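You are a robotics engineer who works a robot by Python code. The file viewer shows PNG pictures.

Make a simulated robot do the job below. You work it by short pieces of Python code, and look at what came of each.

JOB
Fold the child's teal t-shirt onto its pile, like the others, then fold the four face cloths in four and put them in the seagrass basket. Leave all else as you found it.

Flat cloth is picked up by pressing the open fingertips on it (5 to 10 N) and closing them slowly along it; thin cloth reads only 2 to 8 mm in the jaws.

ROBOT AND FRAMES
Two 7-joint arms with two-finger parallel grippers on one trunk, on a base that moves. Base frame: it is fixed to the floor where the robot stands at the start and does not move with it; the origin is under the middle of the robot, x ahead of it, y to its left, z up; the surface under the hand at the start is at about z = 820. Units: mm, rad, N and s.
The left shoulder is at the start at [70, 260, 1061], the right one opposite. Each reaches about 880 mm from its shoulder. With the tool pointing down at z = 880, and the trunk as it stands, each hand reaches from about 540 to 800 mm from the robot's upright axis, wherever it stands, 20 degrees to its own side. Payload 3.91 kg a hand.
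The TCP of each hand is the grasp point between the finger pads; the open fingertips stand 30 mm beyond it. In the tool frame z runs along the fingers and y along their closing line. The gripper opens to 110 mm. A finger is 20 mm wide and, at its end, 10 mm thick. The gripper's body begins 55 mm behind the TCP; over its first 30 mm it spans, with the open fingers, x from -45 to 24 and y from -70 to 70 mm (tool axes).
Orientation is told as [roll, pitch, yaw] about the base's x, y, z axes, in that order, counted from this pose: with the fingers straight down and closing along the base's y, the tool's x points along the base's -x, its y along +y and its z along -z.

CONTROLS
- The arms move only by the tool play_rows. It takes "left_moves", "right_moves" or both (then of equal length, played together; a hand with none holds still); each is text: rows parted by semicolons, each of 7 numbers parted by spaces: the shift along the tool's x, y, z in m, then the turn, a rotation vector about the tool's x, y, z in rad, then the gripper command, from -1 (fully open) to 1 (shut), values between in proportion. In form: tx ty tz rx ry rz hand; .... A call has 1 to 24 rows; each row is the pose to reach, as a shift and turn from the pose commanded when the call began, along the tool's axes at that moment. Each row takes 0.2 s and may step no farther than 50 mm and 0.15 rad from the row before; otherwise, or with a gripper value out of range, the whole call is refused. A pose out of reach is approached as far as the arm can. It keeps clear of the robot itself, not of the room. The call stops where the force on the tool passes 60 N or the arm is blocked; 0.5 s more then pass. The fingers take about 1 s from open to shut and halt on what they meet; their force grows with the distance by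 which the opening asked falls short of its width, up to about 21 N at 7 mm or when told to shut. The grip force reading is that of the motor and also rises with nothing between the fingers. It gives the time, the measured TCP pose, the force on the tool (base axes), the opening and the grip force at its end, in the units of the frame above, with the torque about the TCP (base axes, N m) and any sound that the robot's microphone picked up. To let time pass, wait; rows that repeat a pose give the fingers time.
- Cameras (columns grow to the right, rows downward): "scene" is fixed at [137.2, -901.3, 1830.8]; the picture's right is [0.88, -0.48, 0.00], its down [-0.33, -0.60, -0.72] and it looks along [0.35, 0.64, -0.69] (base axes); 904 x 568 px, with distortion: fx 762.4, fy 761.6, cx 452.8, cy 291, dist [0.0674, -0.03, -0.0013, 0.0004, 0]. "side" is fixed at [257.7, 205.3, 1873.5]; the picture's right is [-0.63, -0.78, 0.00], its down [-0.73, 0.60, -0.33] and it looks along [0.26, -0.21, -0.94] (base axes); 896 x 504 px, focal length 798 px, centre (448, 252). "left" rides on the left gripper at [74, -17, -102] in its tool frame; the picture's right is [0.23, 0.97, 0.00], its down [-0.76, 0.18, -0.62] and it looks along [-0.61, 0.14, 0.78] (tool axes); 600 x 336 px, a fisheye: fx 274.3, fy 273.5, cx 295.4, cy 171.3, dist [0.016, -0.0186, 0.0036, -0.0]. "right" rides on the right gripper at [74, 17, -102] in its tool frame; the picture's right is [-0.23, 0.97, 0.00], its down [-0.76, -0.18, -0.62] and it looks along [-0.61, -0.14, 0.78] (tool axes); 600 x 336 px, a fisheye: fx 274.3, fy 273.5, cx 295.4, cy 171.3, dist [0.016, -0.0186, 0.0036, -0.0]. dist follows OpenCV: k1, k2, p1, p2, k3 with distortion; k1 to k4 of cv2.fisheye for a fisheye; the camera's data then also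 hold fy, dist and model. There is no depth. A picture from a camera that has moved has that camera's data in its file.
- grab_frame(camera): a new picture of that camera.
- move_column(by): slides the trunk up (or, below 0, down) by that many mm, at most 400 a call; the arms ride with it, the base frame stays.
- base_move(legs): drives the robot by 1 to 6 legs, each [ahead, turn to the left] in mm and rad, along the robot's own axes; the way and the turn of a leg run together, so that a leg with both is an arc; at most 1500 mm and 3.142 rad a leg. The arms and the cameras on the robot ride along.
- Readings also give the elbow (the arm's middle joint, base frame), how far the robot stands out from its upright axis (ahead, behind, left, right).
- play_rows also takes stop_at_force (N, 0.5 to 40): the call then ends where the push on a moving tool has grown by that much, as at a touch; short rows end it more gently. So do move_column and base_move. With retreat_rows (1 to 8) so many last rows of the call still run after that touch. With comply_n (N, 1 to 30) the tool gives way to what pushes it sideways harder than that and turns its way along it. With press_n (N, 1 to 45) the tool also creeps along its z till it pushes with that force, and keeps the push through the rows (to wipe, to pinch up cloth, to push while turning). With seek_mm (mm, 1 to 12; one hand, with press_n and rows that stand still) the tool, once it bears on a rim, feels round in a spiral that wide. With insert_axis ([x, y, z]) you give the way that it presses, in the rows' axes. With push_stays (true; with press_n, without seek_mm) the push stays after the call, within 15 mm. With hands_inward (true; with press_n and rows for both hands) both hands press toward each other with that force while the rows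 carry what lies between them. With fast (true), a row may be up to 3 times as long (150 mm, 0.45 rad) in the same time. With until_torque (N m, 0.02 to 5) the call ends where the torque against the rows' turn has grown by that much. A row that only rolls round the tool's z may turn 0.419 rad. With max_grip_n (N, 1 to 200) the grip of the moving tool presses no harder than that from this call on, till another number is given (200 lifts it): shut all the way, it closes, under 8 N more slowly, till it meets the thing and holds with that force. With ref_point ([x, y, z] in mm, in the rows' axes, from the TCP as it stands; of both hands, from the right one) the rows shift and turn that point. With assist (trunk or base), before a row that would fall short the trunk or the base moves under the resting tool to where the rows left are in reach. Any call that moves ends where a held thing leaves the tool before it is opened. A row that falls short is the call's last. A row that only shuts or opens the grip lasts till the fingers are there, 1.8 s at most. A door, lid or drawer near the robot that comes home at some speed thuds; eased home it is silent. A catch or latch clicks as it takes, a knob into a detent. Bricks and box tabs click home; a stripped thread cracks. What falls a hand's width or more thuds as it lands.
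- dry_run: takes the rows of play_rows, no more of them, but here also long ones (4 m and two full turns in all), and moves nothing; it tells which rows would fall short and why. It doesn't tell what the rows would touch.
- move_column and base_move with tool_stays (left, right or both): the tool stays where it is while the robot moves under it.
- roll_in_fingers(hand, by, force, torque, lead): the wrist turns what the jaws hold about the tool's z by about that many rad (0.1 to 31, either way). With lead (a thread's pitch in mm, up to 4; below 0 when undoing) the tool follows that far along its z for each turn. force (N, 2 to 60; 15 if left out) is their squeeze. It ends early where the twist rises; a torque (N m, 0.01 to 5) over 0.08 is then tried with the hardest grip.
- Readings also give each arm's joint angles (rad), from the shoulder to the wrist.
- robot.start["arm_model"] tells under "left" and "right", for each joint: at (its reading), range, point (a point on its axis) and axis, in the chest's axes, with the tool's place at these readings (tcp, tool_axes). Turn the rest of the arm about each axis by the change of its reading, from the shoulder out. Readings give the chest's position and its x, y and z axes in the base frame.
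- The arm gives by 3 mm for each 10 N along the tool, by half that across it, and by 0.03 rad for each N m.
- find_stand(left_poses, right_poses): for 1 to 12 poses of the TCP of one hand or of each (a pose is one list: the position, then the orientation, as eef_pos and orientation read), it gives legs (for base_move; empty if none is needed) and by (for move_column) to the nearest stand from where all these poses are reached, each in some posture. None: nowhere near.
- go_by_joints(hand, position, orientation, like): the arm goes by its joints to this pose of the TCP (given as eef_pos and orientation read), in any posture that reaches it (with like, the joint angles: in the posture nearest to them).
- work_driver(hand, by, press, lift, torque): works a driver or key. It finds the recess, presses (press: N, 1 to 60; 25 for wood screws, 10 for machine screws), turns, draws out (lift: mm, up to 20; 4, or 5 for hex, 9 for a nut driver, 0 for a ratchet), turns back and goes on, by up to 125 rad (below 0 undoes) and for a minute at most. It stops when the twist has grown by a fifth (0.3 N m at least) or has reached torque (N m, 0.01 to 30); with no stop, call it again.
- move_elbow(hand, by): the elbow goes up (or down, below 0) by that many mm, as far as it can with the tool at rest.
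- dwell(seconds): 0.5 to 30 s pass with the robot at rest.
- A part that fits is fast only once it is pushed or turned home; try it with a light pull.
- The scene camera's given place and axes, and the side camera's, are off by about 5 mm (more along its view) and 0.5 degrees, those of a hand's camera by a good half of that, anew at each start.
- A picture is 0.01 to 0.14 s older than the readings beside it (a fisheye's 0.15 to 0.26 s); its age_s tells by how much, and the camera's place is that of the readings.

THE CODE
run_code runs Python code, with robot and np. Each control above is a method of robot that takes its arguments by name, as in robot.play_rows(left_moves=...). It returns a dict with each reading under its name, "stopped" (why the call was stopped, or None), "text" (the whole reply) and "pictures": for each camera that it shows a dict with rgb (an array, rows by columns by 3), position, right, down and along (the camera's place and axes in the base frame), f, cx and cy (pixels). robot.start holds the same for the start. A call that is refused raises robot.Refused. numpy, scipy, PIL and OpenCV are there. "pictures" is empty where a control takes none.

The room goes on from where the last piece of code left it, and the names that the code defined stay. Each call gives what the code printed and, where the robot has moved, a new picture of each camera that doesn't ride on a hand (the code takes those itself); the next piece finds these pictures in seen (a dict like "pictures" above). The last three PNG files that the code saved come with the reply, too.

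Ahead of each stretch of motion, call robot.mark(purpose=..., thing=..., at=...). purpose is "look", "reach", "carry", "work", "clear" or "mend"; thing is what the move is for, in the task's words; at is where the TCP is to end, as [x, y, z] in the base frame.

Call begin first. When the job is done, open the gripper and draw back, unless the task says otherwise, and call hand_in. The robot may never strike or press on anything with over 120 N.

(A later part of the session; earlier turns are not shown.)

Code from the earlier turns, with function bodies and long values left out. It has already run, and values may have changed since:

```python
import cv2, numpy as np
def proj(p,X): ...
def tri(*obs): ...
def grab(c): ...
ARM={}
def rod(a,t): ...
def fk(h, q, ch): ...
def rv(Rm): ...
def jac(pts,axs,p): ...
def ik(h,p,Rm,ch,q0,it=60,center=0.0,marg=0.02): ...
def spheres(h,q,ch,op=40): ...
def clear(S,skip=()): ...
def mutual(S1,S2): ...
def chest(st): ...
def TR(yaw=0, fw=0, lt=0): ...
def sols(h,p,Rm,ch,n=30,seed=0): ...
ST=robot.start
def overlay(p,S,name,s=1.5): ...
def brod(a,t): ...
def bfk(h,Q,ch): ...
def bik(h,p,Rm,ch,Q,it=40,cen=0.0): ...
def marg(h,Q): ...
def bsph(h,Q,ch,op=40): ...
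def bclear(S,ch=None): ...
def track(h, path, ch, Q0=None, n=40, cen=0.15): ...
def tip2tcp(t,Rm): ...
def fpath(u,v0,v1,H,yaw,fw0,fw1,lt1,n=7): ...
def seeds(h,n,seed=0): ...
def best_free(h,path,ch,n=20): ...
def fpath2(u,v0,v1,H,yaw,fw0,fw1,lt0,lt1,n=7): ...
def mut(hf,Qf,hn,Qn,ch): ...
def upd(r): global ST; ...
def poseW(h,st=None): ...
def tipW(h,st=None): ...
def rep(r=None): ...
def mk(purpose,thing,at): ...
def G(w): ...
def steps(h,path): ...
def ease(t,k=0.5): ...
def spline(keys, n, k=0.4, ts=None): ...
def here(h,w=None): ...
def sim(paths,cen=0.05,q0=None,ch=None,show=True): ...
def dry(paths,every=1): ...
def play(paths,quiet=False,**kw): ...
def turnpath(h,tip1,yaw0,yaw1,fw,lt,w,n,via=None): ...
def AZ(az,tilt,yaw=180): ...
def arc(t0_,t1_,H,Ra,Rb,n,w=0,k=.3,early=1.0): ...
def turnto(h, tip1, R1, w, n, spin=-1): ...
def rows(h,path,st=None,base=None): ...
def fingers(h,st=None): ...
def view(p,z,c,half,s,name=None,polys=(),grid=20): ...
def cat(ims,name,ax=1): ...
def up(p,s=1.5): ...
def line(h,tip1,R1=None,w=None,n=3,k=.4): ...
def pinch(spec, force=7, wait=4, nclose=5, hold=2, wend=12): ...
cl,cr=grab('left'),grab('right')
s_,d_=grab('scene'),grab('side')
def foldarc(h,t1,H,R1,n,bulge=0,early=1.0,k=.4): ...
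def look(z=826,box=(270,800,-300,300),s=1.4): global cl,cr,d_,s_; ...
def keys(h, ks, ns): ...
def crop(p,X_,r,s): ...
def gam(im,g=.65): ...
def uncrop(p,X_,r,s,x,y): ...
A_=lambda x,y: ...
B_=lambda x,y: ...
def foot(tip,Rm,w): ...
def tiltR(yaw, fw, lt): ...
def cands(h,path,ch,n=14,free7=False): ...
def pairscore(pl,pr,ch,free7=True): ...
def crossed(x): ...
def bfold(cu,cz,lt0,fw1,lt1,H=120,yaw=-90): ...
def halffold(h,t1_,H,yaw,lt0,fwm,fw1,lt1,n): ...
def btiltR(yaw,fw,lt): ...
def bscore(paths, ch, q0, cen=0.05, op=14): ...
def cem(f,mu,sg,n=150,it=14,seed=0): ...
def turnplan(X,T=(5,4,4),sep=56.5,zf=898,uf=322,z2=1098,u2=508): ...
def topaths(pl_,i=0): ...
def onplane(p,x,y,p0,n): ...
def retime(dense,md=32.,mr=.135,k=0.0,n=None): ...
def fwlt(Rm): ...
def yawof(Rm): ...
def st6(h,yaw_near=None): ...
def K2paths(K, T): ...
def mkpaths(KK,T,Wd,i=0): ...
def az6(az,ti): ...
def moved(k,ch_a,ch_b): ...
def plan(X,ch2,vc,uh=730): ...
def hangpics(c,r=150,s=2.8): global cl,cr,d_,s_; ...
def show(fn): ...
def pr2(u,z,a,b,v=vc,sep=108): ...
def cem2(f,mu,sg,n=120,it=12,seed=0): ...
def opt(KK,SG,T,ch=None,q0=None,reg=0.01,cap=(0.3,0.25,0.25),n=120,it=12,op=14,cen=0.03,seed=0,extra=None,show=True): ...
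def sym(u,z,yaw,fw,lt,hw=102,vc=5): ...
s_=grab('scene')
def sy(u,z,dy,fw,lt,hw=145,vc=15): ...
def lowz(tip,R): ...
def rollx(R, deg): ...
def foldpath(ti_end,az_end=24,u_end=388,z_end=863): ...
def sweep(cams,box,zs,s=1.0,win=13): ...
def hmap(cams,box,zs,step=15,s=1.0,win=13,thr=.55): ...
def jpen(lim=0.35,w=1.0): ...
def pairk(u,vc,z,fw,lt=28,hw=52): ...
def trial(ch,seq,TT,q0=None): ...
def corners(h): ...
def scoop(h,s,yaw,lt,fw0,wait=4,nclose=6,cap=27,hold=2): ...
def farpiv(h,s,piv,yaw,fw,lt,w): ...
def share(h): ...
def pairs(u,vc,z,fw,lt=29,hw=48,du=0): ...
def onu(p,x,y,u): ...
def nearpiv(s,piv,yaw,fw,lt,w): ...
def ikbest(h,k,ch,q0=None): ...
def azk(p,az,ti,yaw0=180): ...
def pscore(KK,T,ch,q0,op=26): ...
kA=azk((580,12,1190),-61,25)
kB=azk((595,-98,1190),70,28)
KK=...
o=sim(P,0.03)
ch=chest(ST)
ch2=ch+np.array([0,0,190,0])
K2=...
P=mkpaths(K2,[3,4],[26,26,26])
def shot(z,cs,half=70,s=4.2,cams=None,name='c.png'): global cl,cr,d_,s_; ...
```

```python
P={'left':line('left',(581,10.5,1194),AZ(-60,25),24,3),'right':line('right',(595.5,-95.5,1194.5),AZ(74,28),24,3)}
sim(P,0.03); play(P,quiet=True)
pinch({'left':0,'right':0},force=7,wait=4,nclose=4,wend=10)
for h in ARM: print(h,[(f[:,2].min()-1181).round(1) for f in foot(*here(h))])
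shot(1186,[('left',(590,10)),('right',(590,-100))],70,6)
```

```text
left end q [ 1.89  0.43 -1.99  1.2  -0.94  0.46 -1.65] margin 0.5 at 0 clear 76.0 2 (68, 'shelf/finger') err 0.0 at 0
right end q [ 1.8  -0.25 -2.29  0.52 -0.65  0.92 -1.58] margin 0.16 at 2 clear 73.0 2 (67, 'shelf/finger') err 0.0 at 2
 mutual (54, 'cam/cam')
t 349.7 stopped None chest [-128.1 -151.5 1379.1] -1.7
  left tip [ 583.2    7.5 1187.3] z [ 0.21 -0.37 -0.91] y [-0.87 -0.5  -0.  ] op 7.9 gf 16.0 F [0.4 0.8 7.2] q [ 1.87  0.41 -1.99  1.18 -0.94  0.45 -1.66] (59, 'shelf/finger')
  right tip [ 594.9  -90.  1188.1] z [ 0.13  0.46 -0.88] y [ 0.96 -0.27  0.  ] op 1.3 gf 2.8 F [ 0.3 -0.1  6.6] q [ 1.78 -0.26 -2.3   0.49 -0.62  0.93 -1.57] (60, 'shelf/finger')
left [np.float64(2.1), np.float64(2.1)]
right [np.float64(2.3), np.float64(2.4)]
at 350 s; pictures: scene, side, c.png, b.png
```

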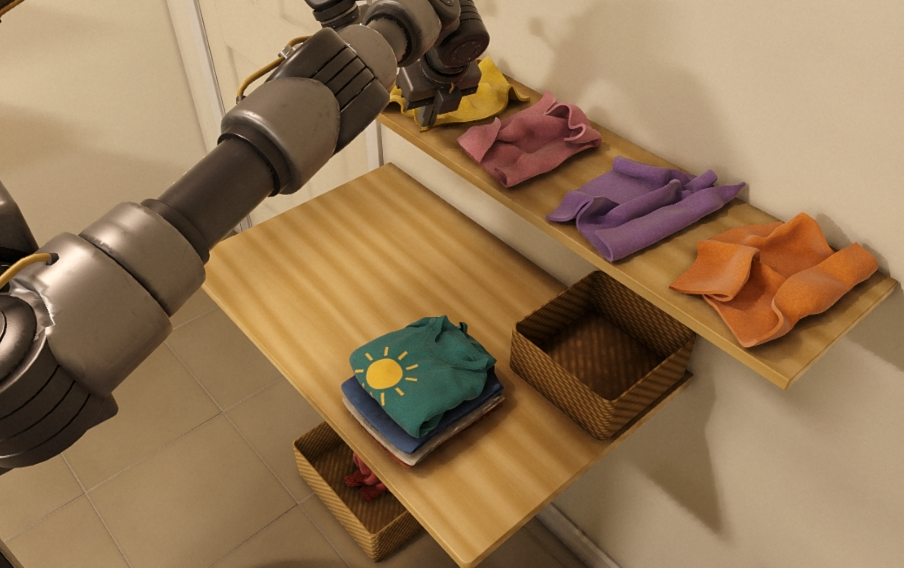

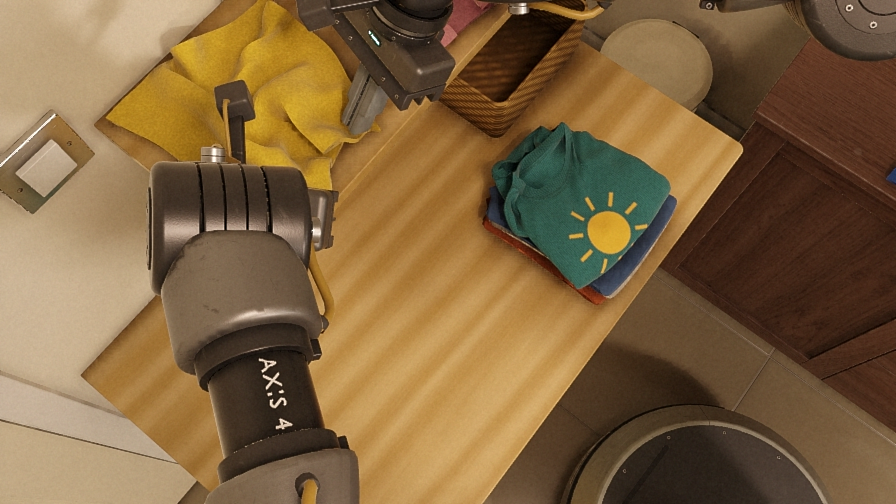

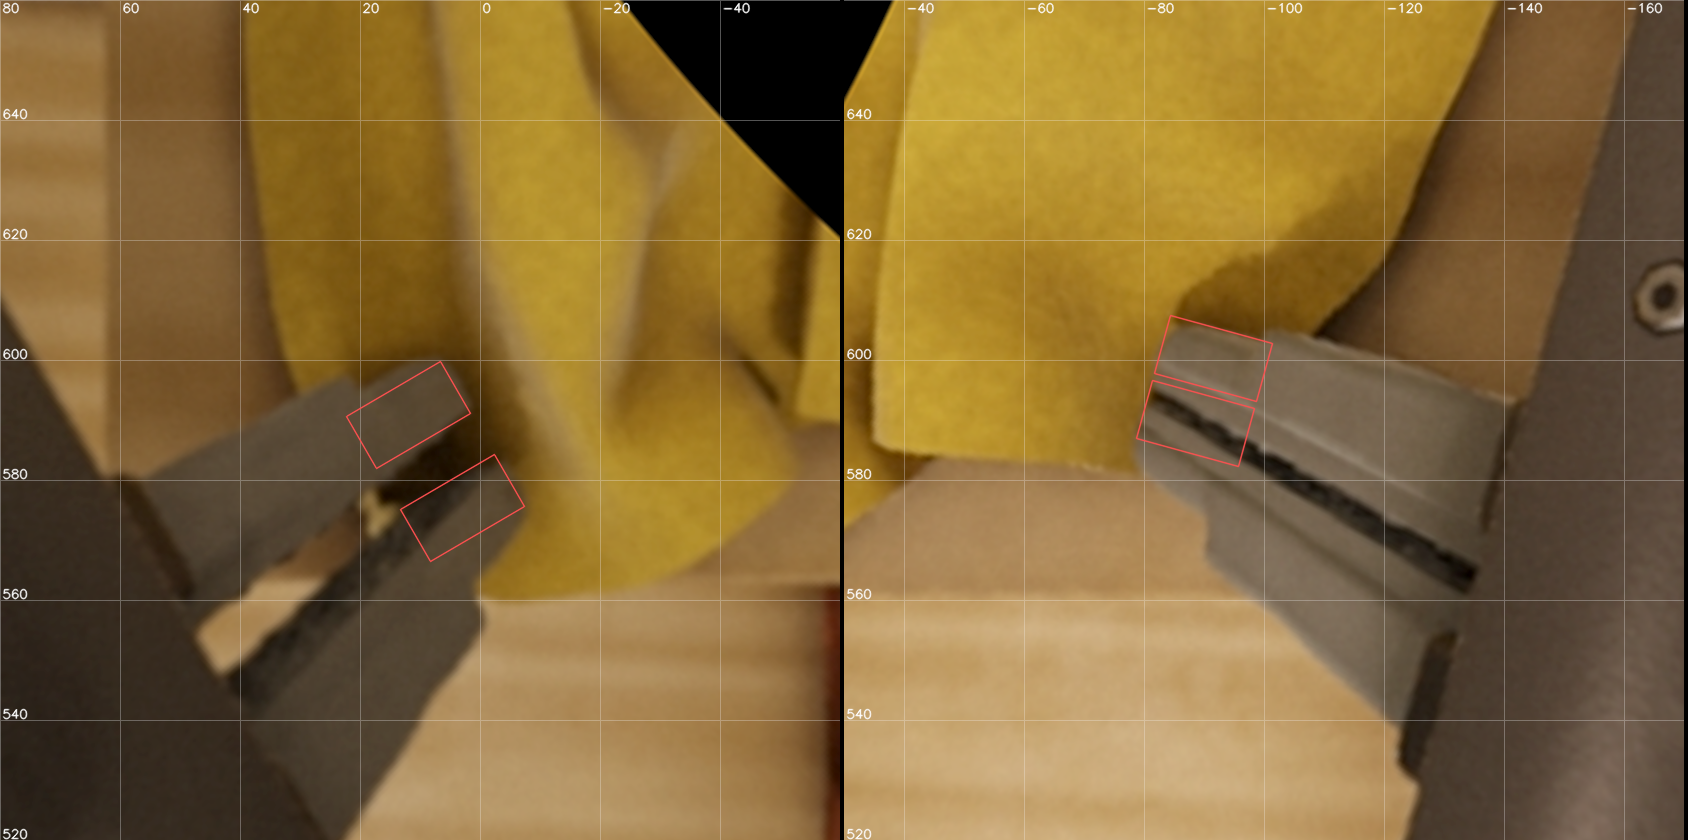

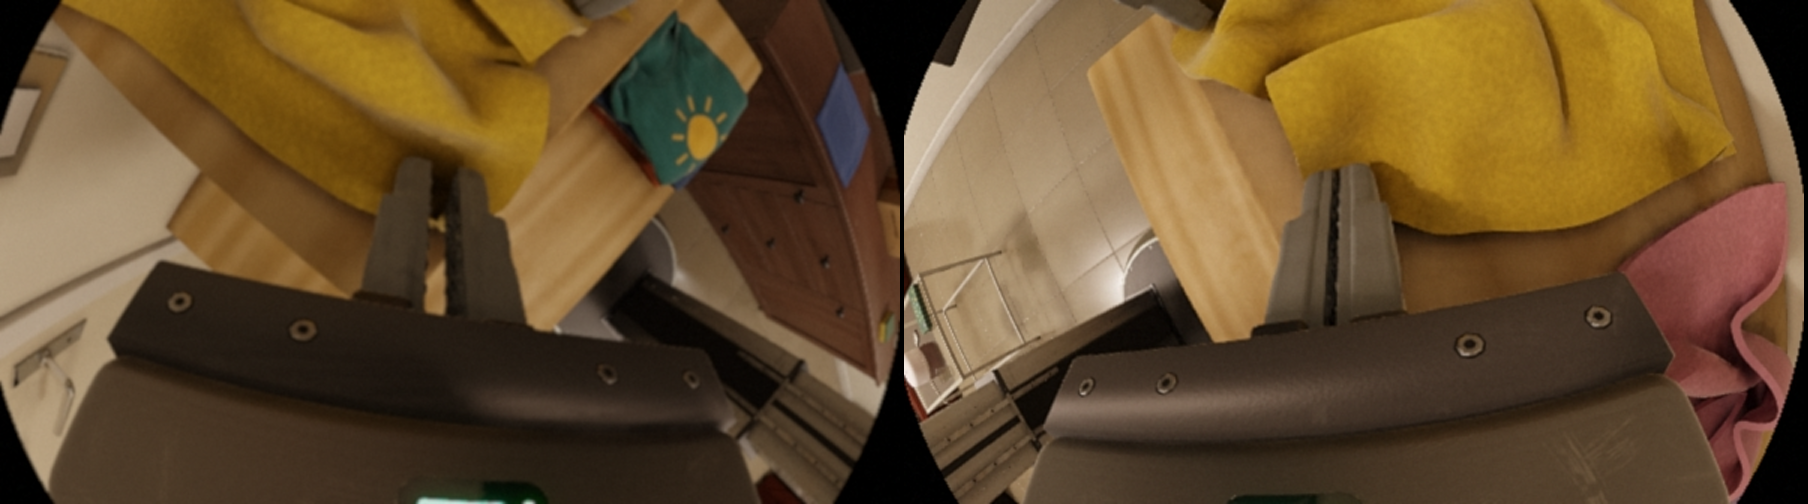

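```python
mk('mend','yellow face cloth: right front corner',tip2tcp(np.array([595,-95,1190.]),AZ(72,24)))
P={'right':line('right',(594,-100,1206),AZ(72,25),36,3)}
sim(P,0.03); play(P)
shot(1186,[('left',(590,-60)),('right',(590,-100))],70,6)
cat([gam(crop(s_,(590,-95,1190),60,6)),gam(crop(d_,(590,-95,1190),60,6))],'a.png')
```

```text
right end q [ 1.82 -0.29 -2.38  0.46 -0.63  1.   -1.5 ] margin 0.11 at 2 clear 72.0 0 (66, 'shelf/finger') err 0.0 at 2
t 351.4 stopped None chest [-127.2 -151.3 1379.1] -1.7
  left tip [ 583.4    7.7 1187.3] z [ 0.21 -0.37 -0.91] y [-0.87 -0.5   0.  ] op 7.8 gf 16.0 F [-1.   0.3  7.6] q [ 1.88  0.41 -1.99  1.18 -0.94  0.46 -1.66] (60, 'shelf/finger')
  right tip [ 595.7  -99.4 1200.9] z [ 0.13  0.4  -0.91] y [ 0.95 -0.31 -0.  ] op 35.6 gf 0.1 F [ 0.3 -0.2 -0.3] q [ 1.8  -0.3  -2.41  0.43 -0.63  1.03 -1.5 ] (74, 'shelf/finger')
at 351 s; pictures: scene, side, c.png, b.png, a.png
```

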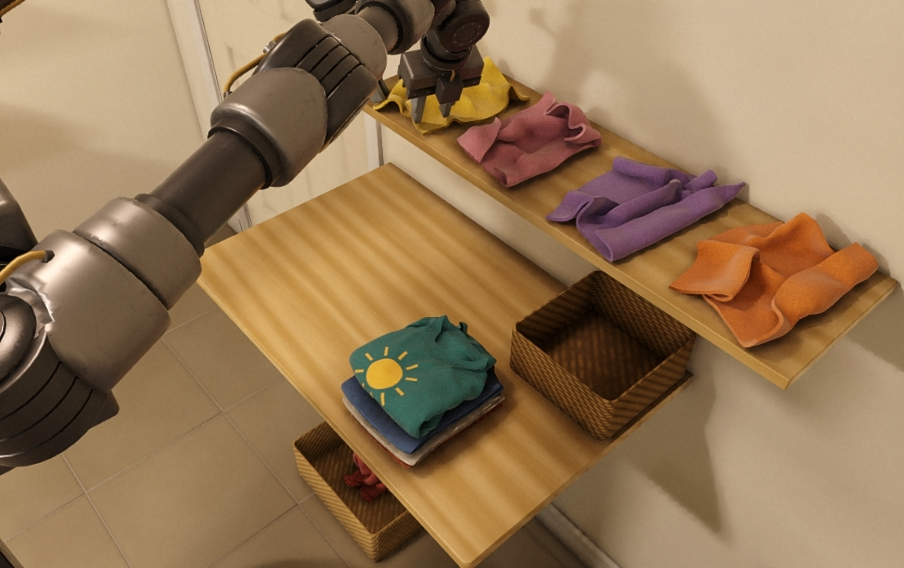

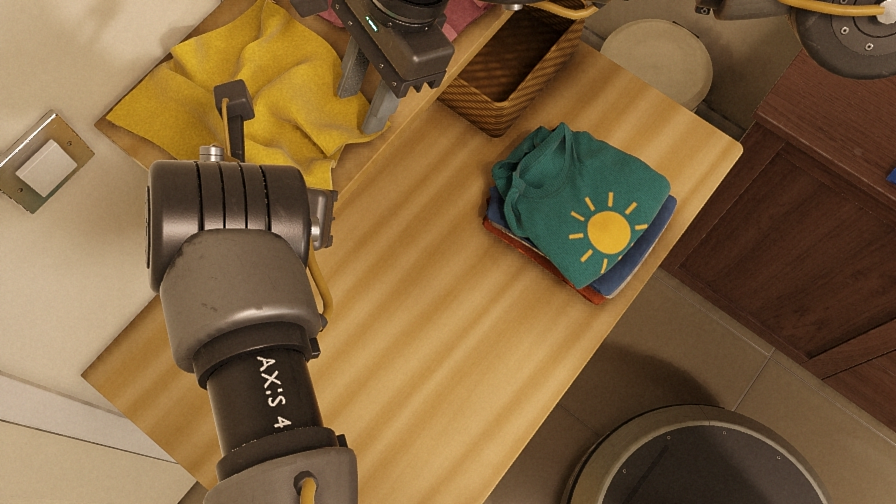

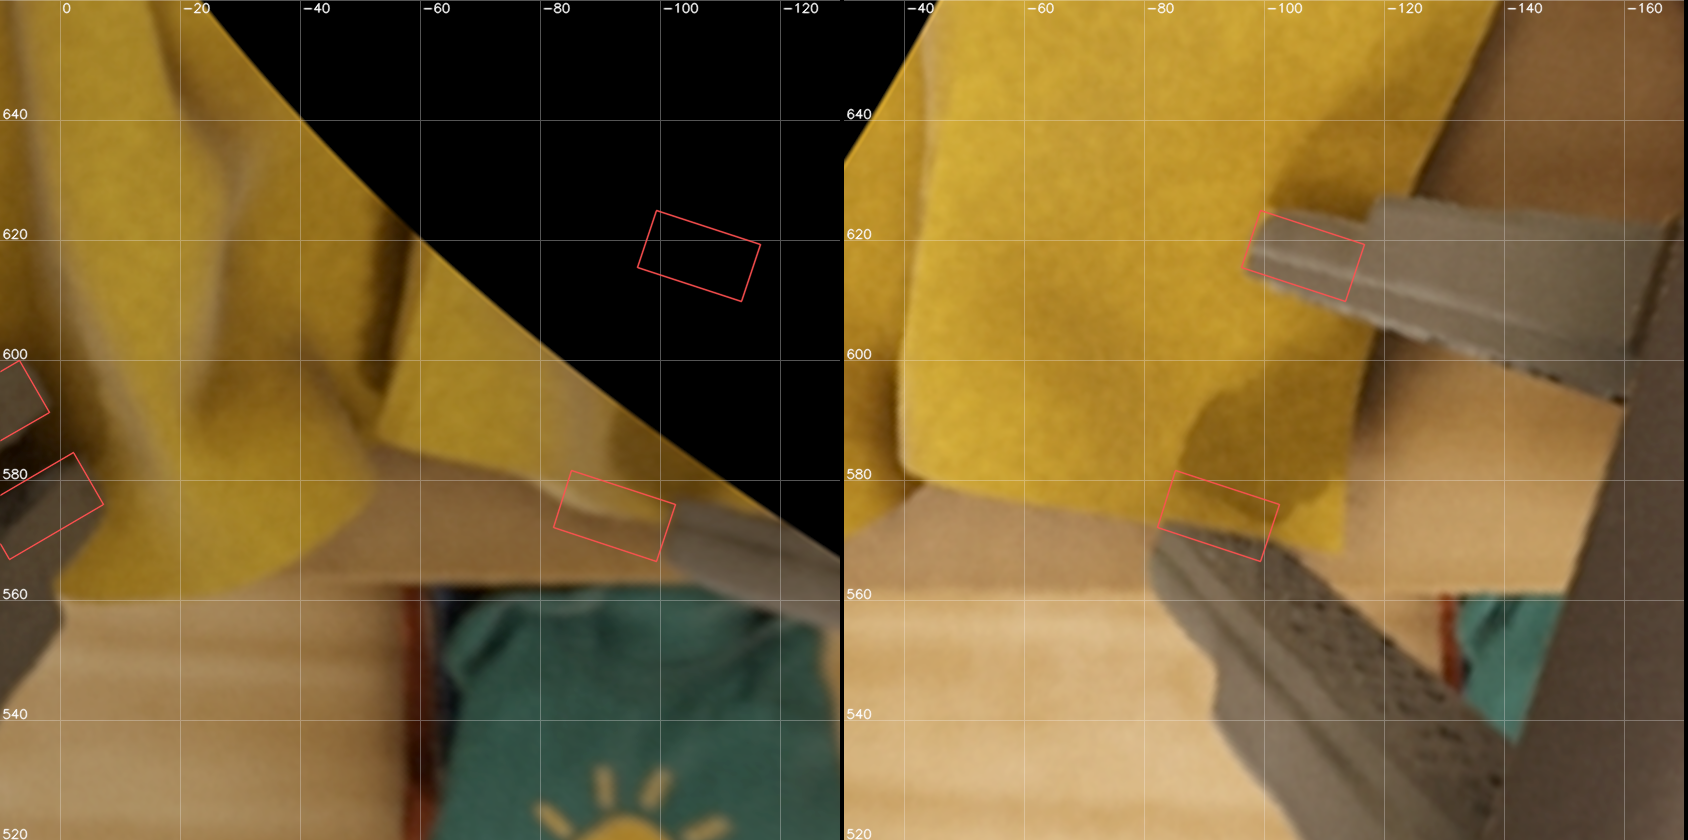

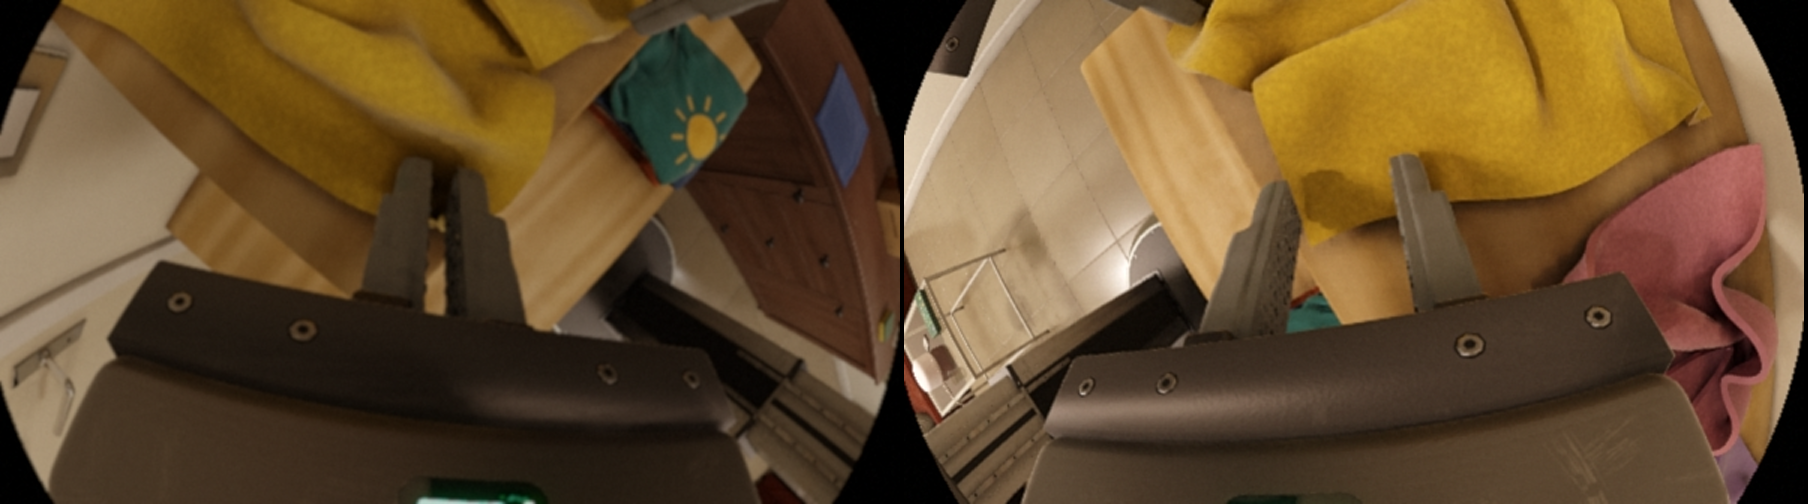

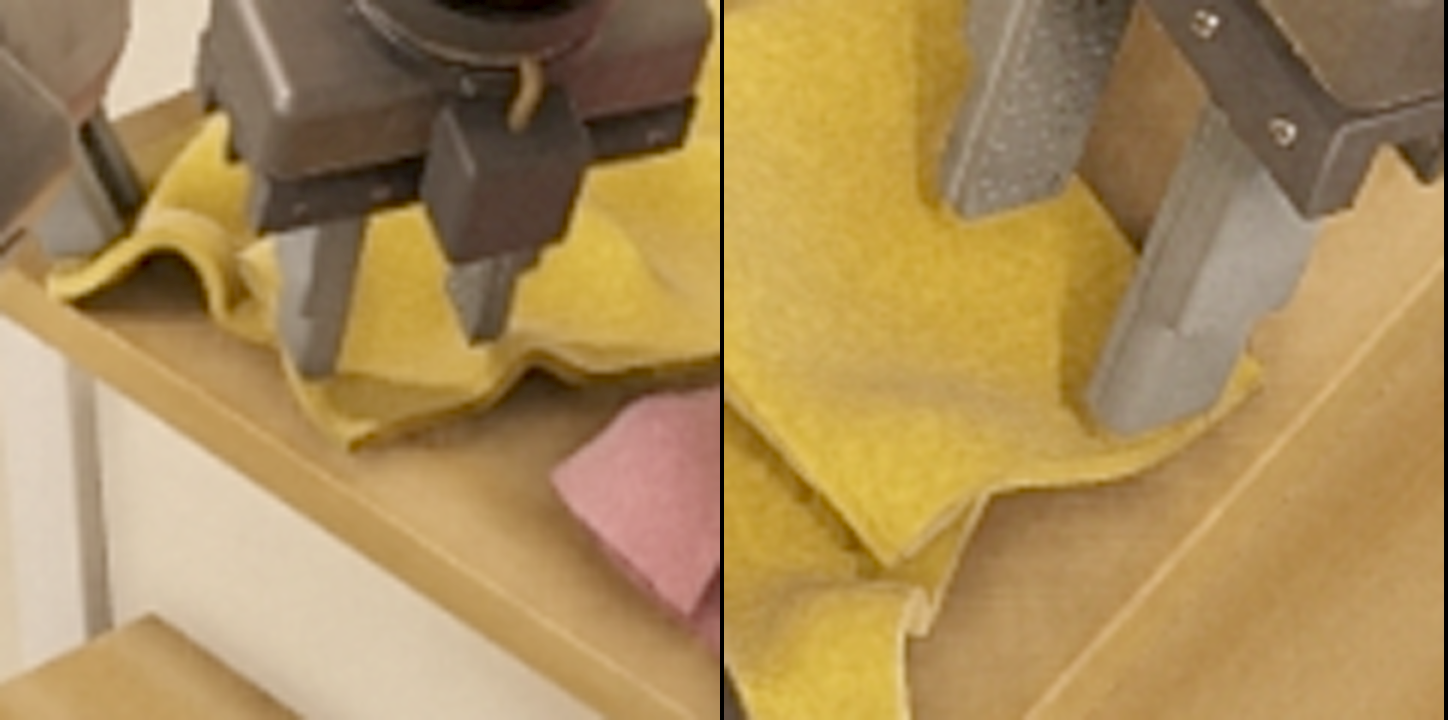

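```python
play({'right':line('right',(594,-98.5,1192),AZ(73,25),36,2)},quiet=True)
pinch({'right':0},force=7,wait=3,nclose=5,wend=10)
for h in ARM: print(h,[(f[:,2].min()-1181).round(1) for f in foot(*here(h))])
shot(1186,[('left',(590,-60)),('right',(590,-100))],70,6)
```

```text
t 356.2 stopped None chest [-128.  -151.6 1379.1] -1.7
  left tip [ 583.3    7.6 1187.4] z [ 0.21 -0.37 -0.91] y [-0.87 -0.5  -0.  ] op 7.8 gf 15.7 F [1.8 0.4 5.6] q [ 1.88  0.41 -1.99  1.18 -0.94  0.45 -1.66] (60, 'shelf/finger')
  right tip [ 595.6  -94.9 1187.8] z [ 0.13  0.41 -0.9 ] y [ 0.95 -0.3   0.  ] op 4.5 gf 20.3 F [-0.6 -0.4  8.5] q [ 1.78 -0.3  -2.4   0.43 -0.61  1.   -1.51] (60, 'shelf/finger')
left [np.float64(2.2), np.float64(2.2)]
right [np.float64(2.5), np.float64(2.5)]
at 356 s; pictures: scene, side, c.png, b.png
```

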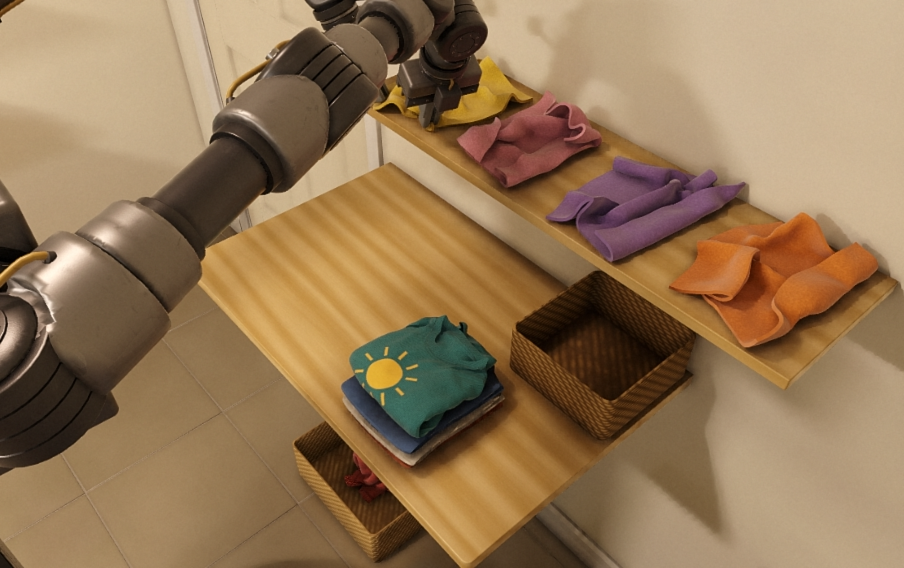

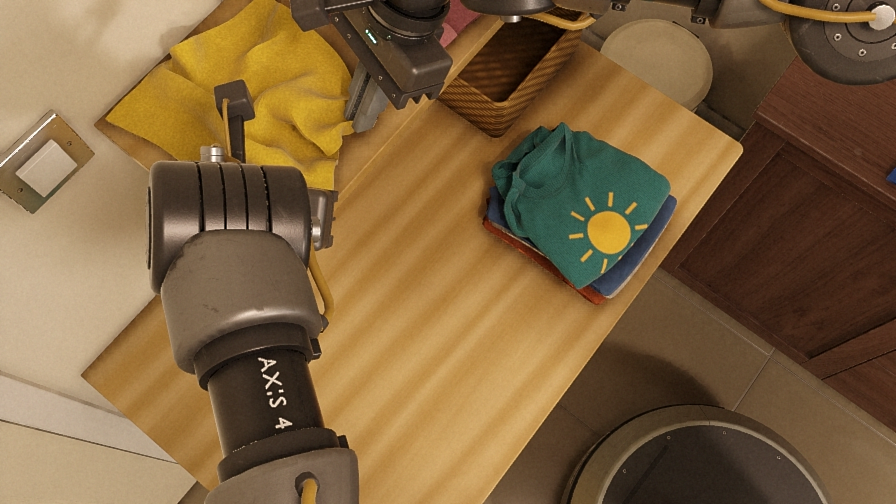

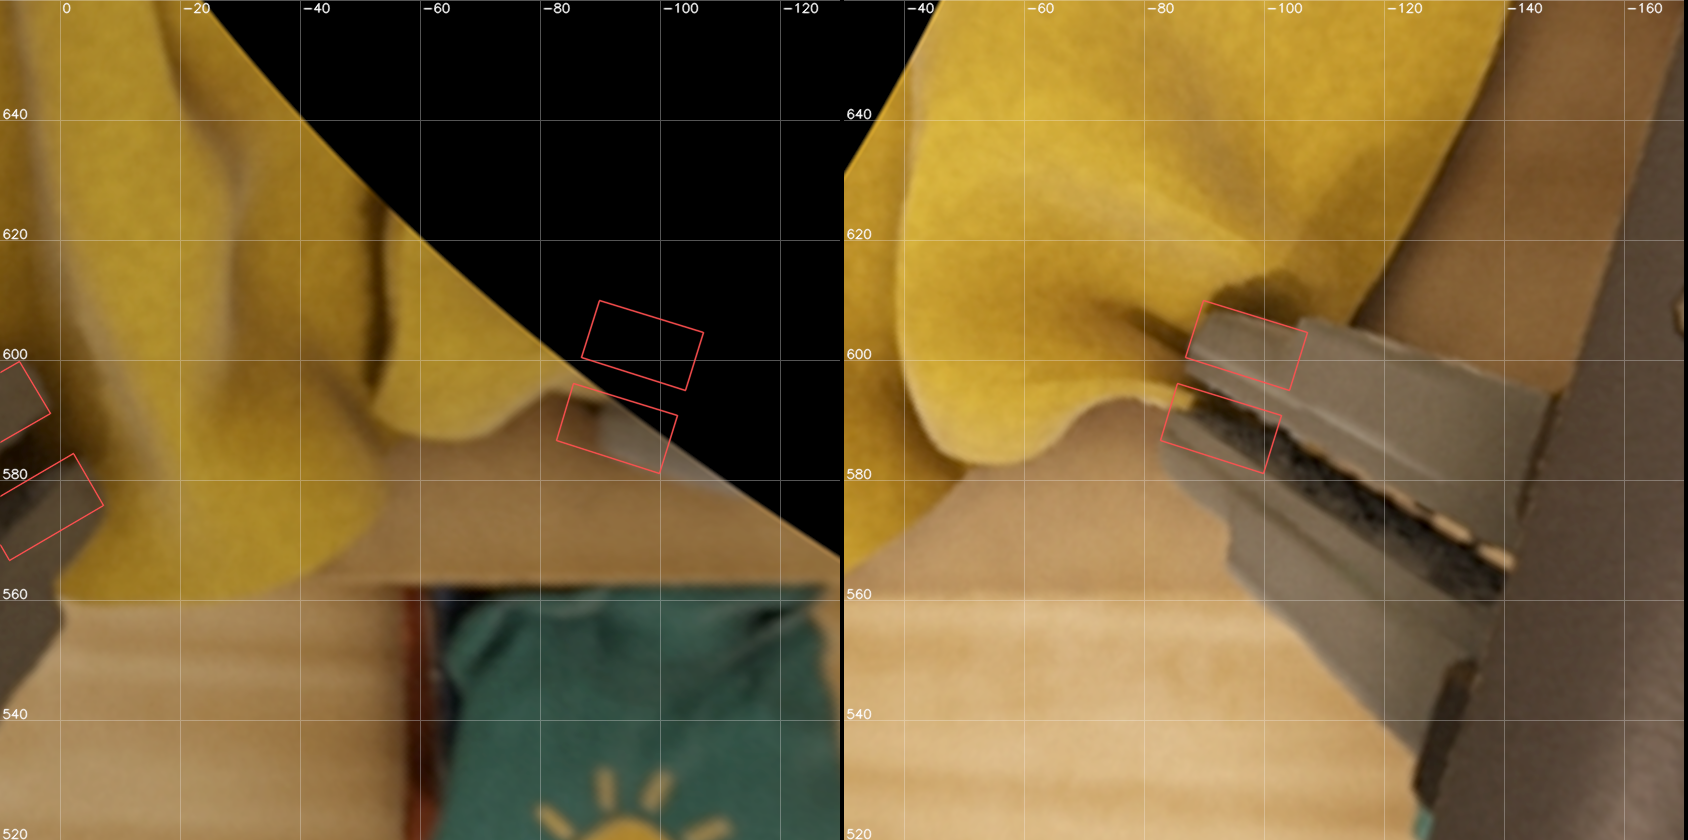

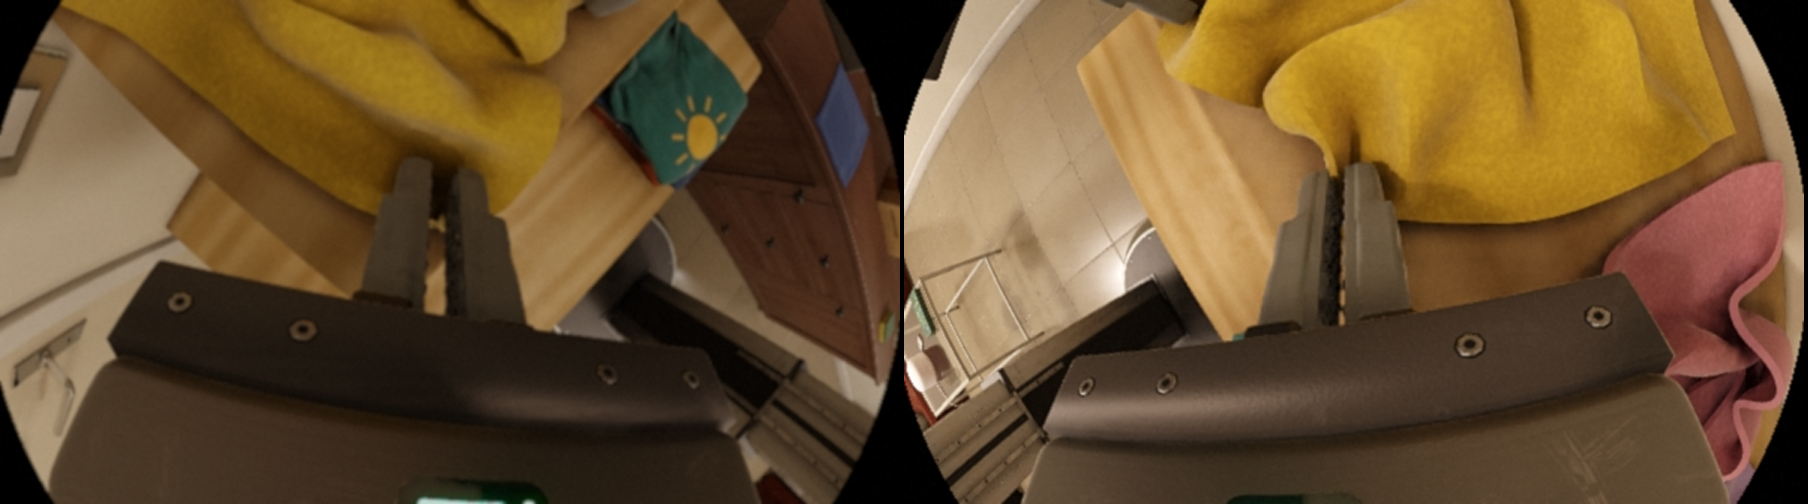

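```python
def pk(u,z,fw,hw,vc=48,lt=25,yl=90,yr=266): return [u,vc+hw,z,yl,fw,-lt],[u,vc-hw,z,yr,fw,lt]
seq=[([560,25,1228,116,14,-22],[570,-88,1228,254,12,24]),pk(440,1235,12,85,0,yl=102,yr=260),pk(310,1185,4,100,35),pk(250,1115,0,105),pk(243,1005,-3,118),pk(350,965,4,118),pk(515,925,18,118),pk(450,955,14,118),pk(370,905,8,118),pk(330,838,2,118)]
TT=[3,4,4,3,3,3,5,3,3,3]
KK={'left':[st6('left',120)]+[a for a,b in seq],'right':[st6('right',250)]+[b for a,b in seq]}
PP=mkpaths(KK,TT,[0]*11); print([steps(h,PP[h]) for h in PP]); o=sim(PP,0.03)
for h in o: print(h,[ (i,round(float(marg(h,o[h][i:i+1])[0]),2),clear(bsph(h,o[h][i:i+1],chest(ST),8)[0])) for i in np.cumsum(TT)-1])
```

```text
[(np.float64(44.4), np.float64(0.07)), (np.float64(44.4), np.float64(0.06))]
left end q [ 1.25  0.91 -2.15  1.57 -0.45  0.13 -2.49] margin 0.19 at 13 clear 78.0 33 (71, 'counter/finger') err 0.0 at 13
right end q [ 1.24 -0.03 -2.12  1.32 -0.54 -0.13 -1.78] margin 0.13 at 0 clear 23.0 33 (23, 'pile/body') err 0.0 at 0
 mutual (42, 'cam/cam')
left [(np.int64(2), 0.49, (102, 'shelf/finger')), (np.int64(6), 0.48, (168, 'shelf/finger')), (np.int64(10), 0.31, (233, 'shelf/body')), (np.int64(13), 0.19, (268, 'shelf/body')), (np.int64(16), 0.36, (239, 'counter/finger')), (np.int64(19), 0.4, (195, 'shelf/cam')), (np.int64(24), 0.47, (108, 'shelf/cam')), (np.int64(27), 0.47, (133, 'shelf/cam')), (np.int64(30), 0.44, (137, 'counter/finger')), (np.int64(33), 0.42, (71, 'counter/finger'))]
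right [(np.int64(2), 0.22, (101, 'shelf/finger')), (np.int64(6), 0.48, (148, 'shelf/body')), (np.int64(10), 0.46, (203, 'shelf/body')), (np.int64(13), 0.4, (237, 'shelf/body')), (np.int64(16), 0.41, (147, 'pile/body')), (np.int64(19), 0.41, (113, 'pile/body')), (np.int64(24), 0.26, (57, 'shelf/w6')), (np.int64(27), 0.36, (96, 'pile/body')), (np.int64(30), 0.39, (59, 'pile/body')), (np.int64(33), 0.37, (23, 'pile/body'))]
at 356 s; pictures: none, as the robot has not moved
```

```python
seq=[([560,25,1228,116,14,-22],[570,-88,1228,254,12,24]),pk(440,1235,12,85,5,yl=102,yr=260),pk(315,1190,4,100,42),pk(255,1118,-2,104,56),pk(252,1110,-2,104,58)]
KK={'left':[st6('left',120)]+[a for a,b in seq],'right':[st6('right',250)]+[b for a,b in seq]}
P=mkpaths(KK,[3,4,4,3,2],[0]*6); sim(P,0.03); dry(P)
mk('carry','yellow face cloth to the counter',tip2tcp(np.array([515,176,925.]),AZ(-90,25)))
play(P)
hangpics((260,58,1000),170,2.5)
```

```text
left end q [ 2.01  1.26 -2.12  2.27 -1.02  0.27 -2.08] margin 0.24 at 15 clear 87.0 0 (80, 'shelf/finger') err 0.0 at 15
right end q [ 1.8  -0.02 -1.86  1.96 -0.8  -0.03 -1.12] margin 0.13 at 0 clear 87.0 0 (78, 'shelf/finger') err 0.0 at 0
 mutual (43, 'cam/cam')
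dry: every row is in reach
t 359.8 stopped None chest [-125.6 -150.7 1380.1] -1.7
  left tip [ 252.6  162.4 1106.5] z [-0.04 -0.42 -0.9 ] y [-1.    0.01  0.04] op 8.1 gf 16.5 F [ 1.3 -3.3  0.5] q [ 2.    1.25 -2.14  2.27 -1.01  0.26 -2.09] (265, 'shelf/body')
  right tip [ 250.9  -44.8 1106.1] z [-0.04  0.42 -0.91] y [ 1.   -0.05 -0.07] op 4.4 gf 20.7 F [ 0.4  3.7 -0.6] q [ 1.82 -0.03 -1.9   1.97 -0.75 -0.02 -1.1 ] (231, 'shelf/body')
at 362 s; pictures: scene, side, a.png, b.png
```

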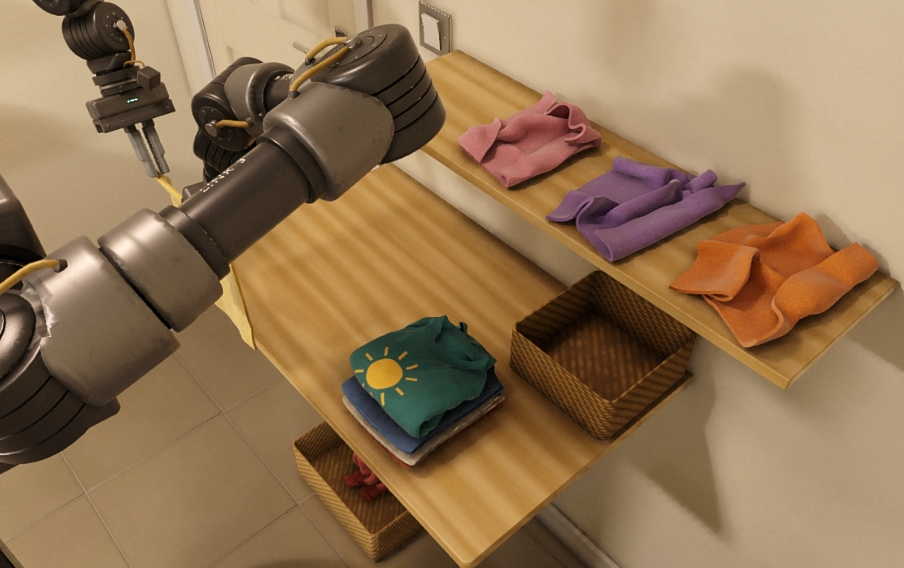

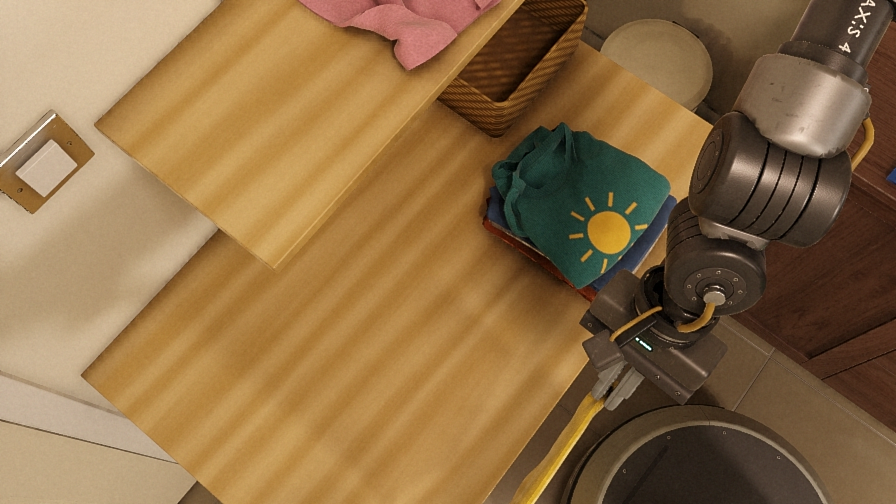

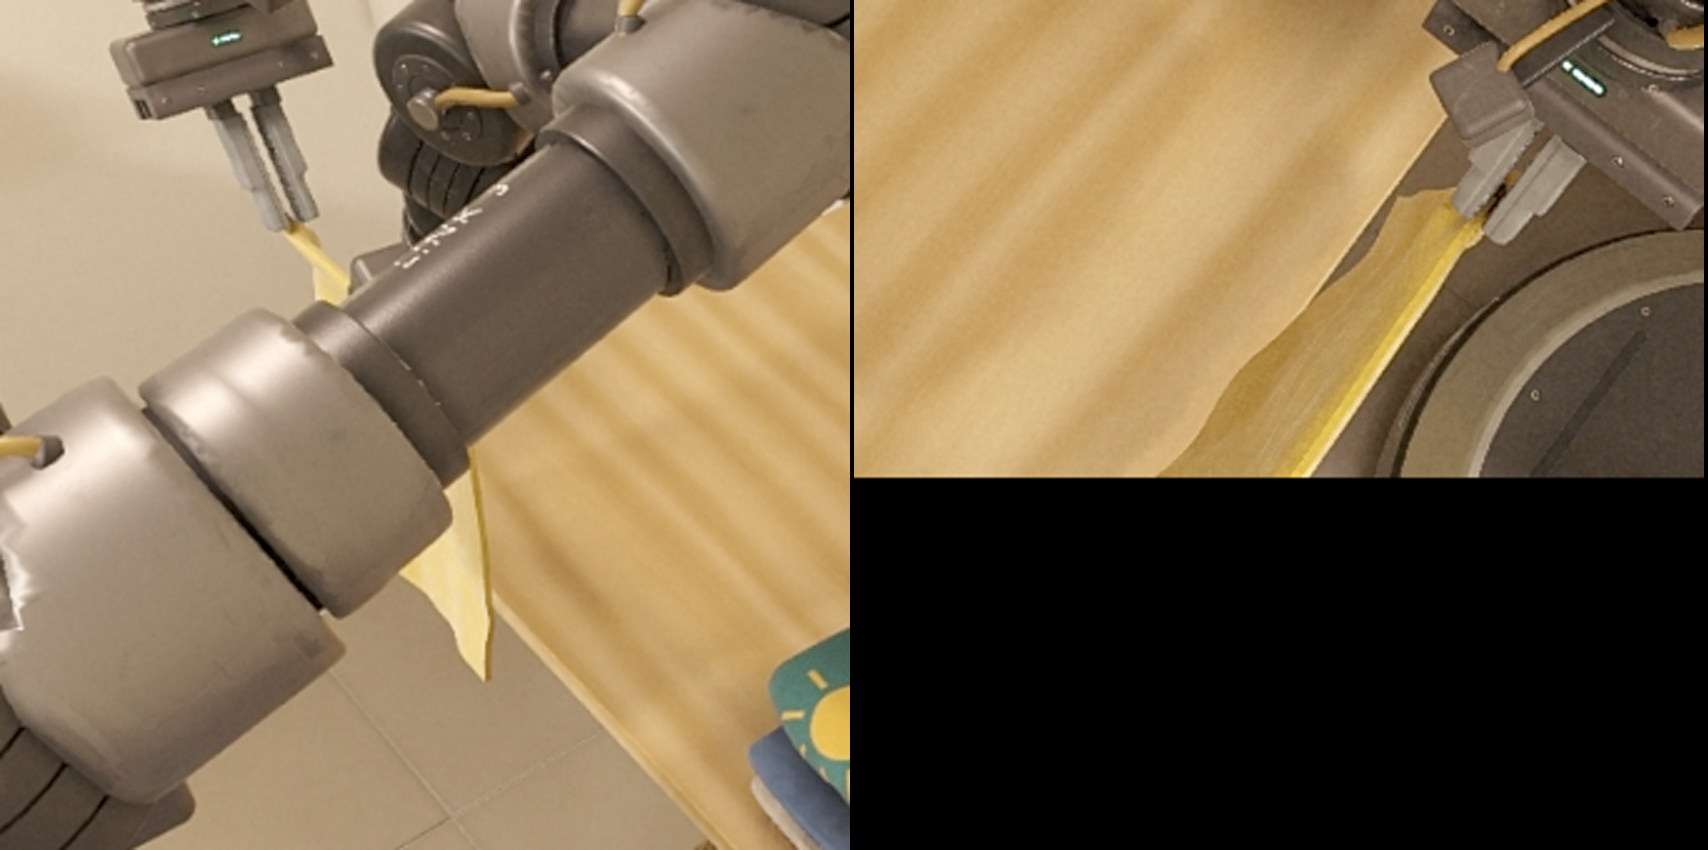

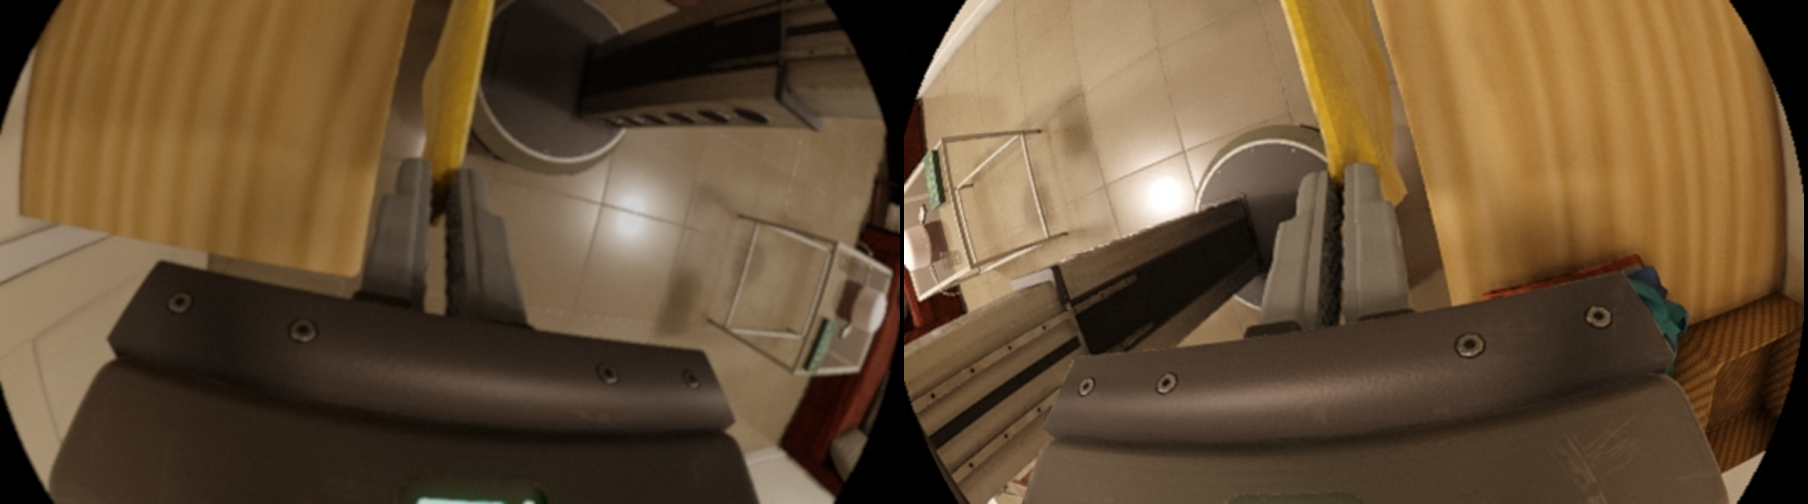

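```python
def uncrop(p,c,r,s,x,y):
    u,v=proj(p,c)[0]; return (p,int(u)-r+(x+.5)/s-.5,int(v)-r+(y+.5)/s-.5)
c=(260,58,1000)
print(tri(uncrop(s_,c,170,2.5,487,681),uncrop(d_,c,170,2.5,1395-854,197),(cr,(1404-904)/1.5,203/1.5)))
print(tri(uncrop(s_,c,170,2.5,487,681),(cr,(1404-904)/1.5,203/1.5)))
print(tri(uncrop(s_,c,170,2.5,487,681),uncrop(d_,c,170,2.5,1395-854,197)))
```

```text
(array([248.3, -72.9, 889.5]), [38.7, 28.0, 12.6])
(array([233.8, -73.2, 892.7]), [25.0, 25.0])
(array([244.3, -67. , 886.6]), [33.1, 33.1])
at 362 s; pictures: none, as the robot has not moved
```

```python
hangpics((260,-20,950),120,3.5)
for u in(240,252,264): print(u,onu(s_,255,348,u).round())
```

```text
240 [240. -74. 901.]
252 [252. -41. 864.]
264 [264.  -9. 827.]
at 364 s; pictures: a.png, b.png
```

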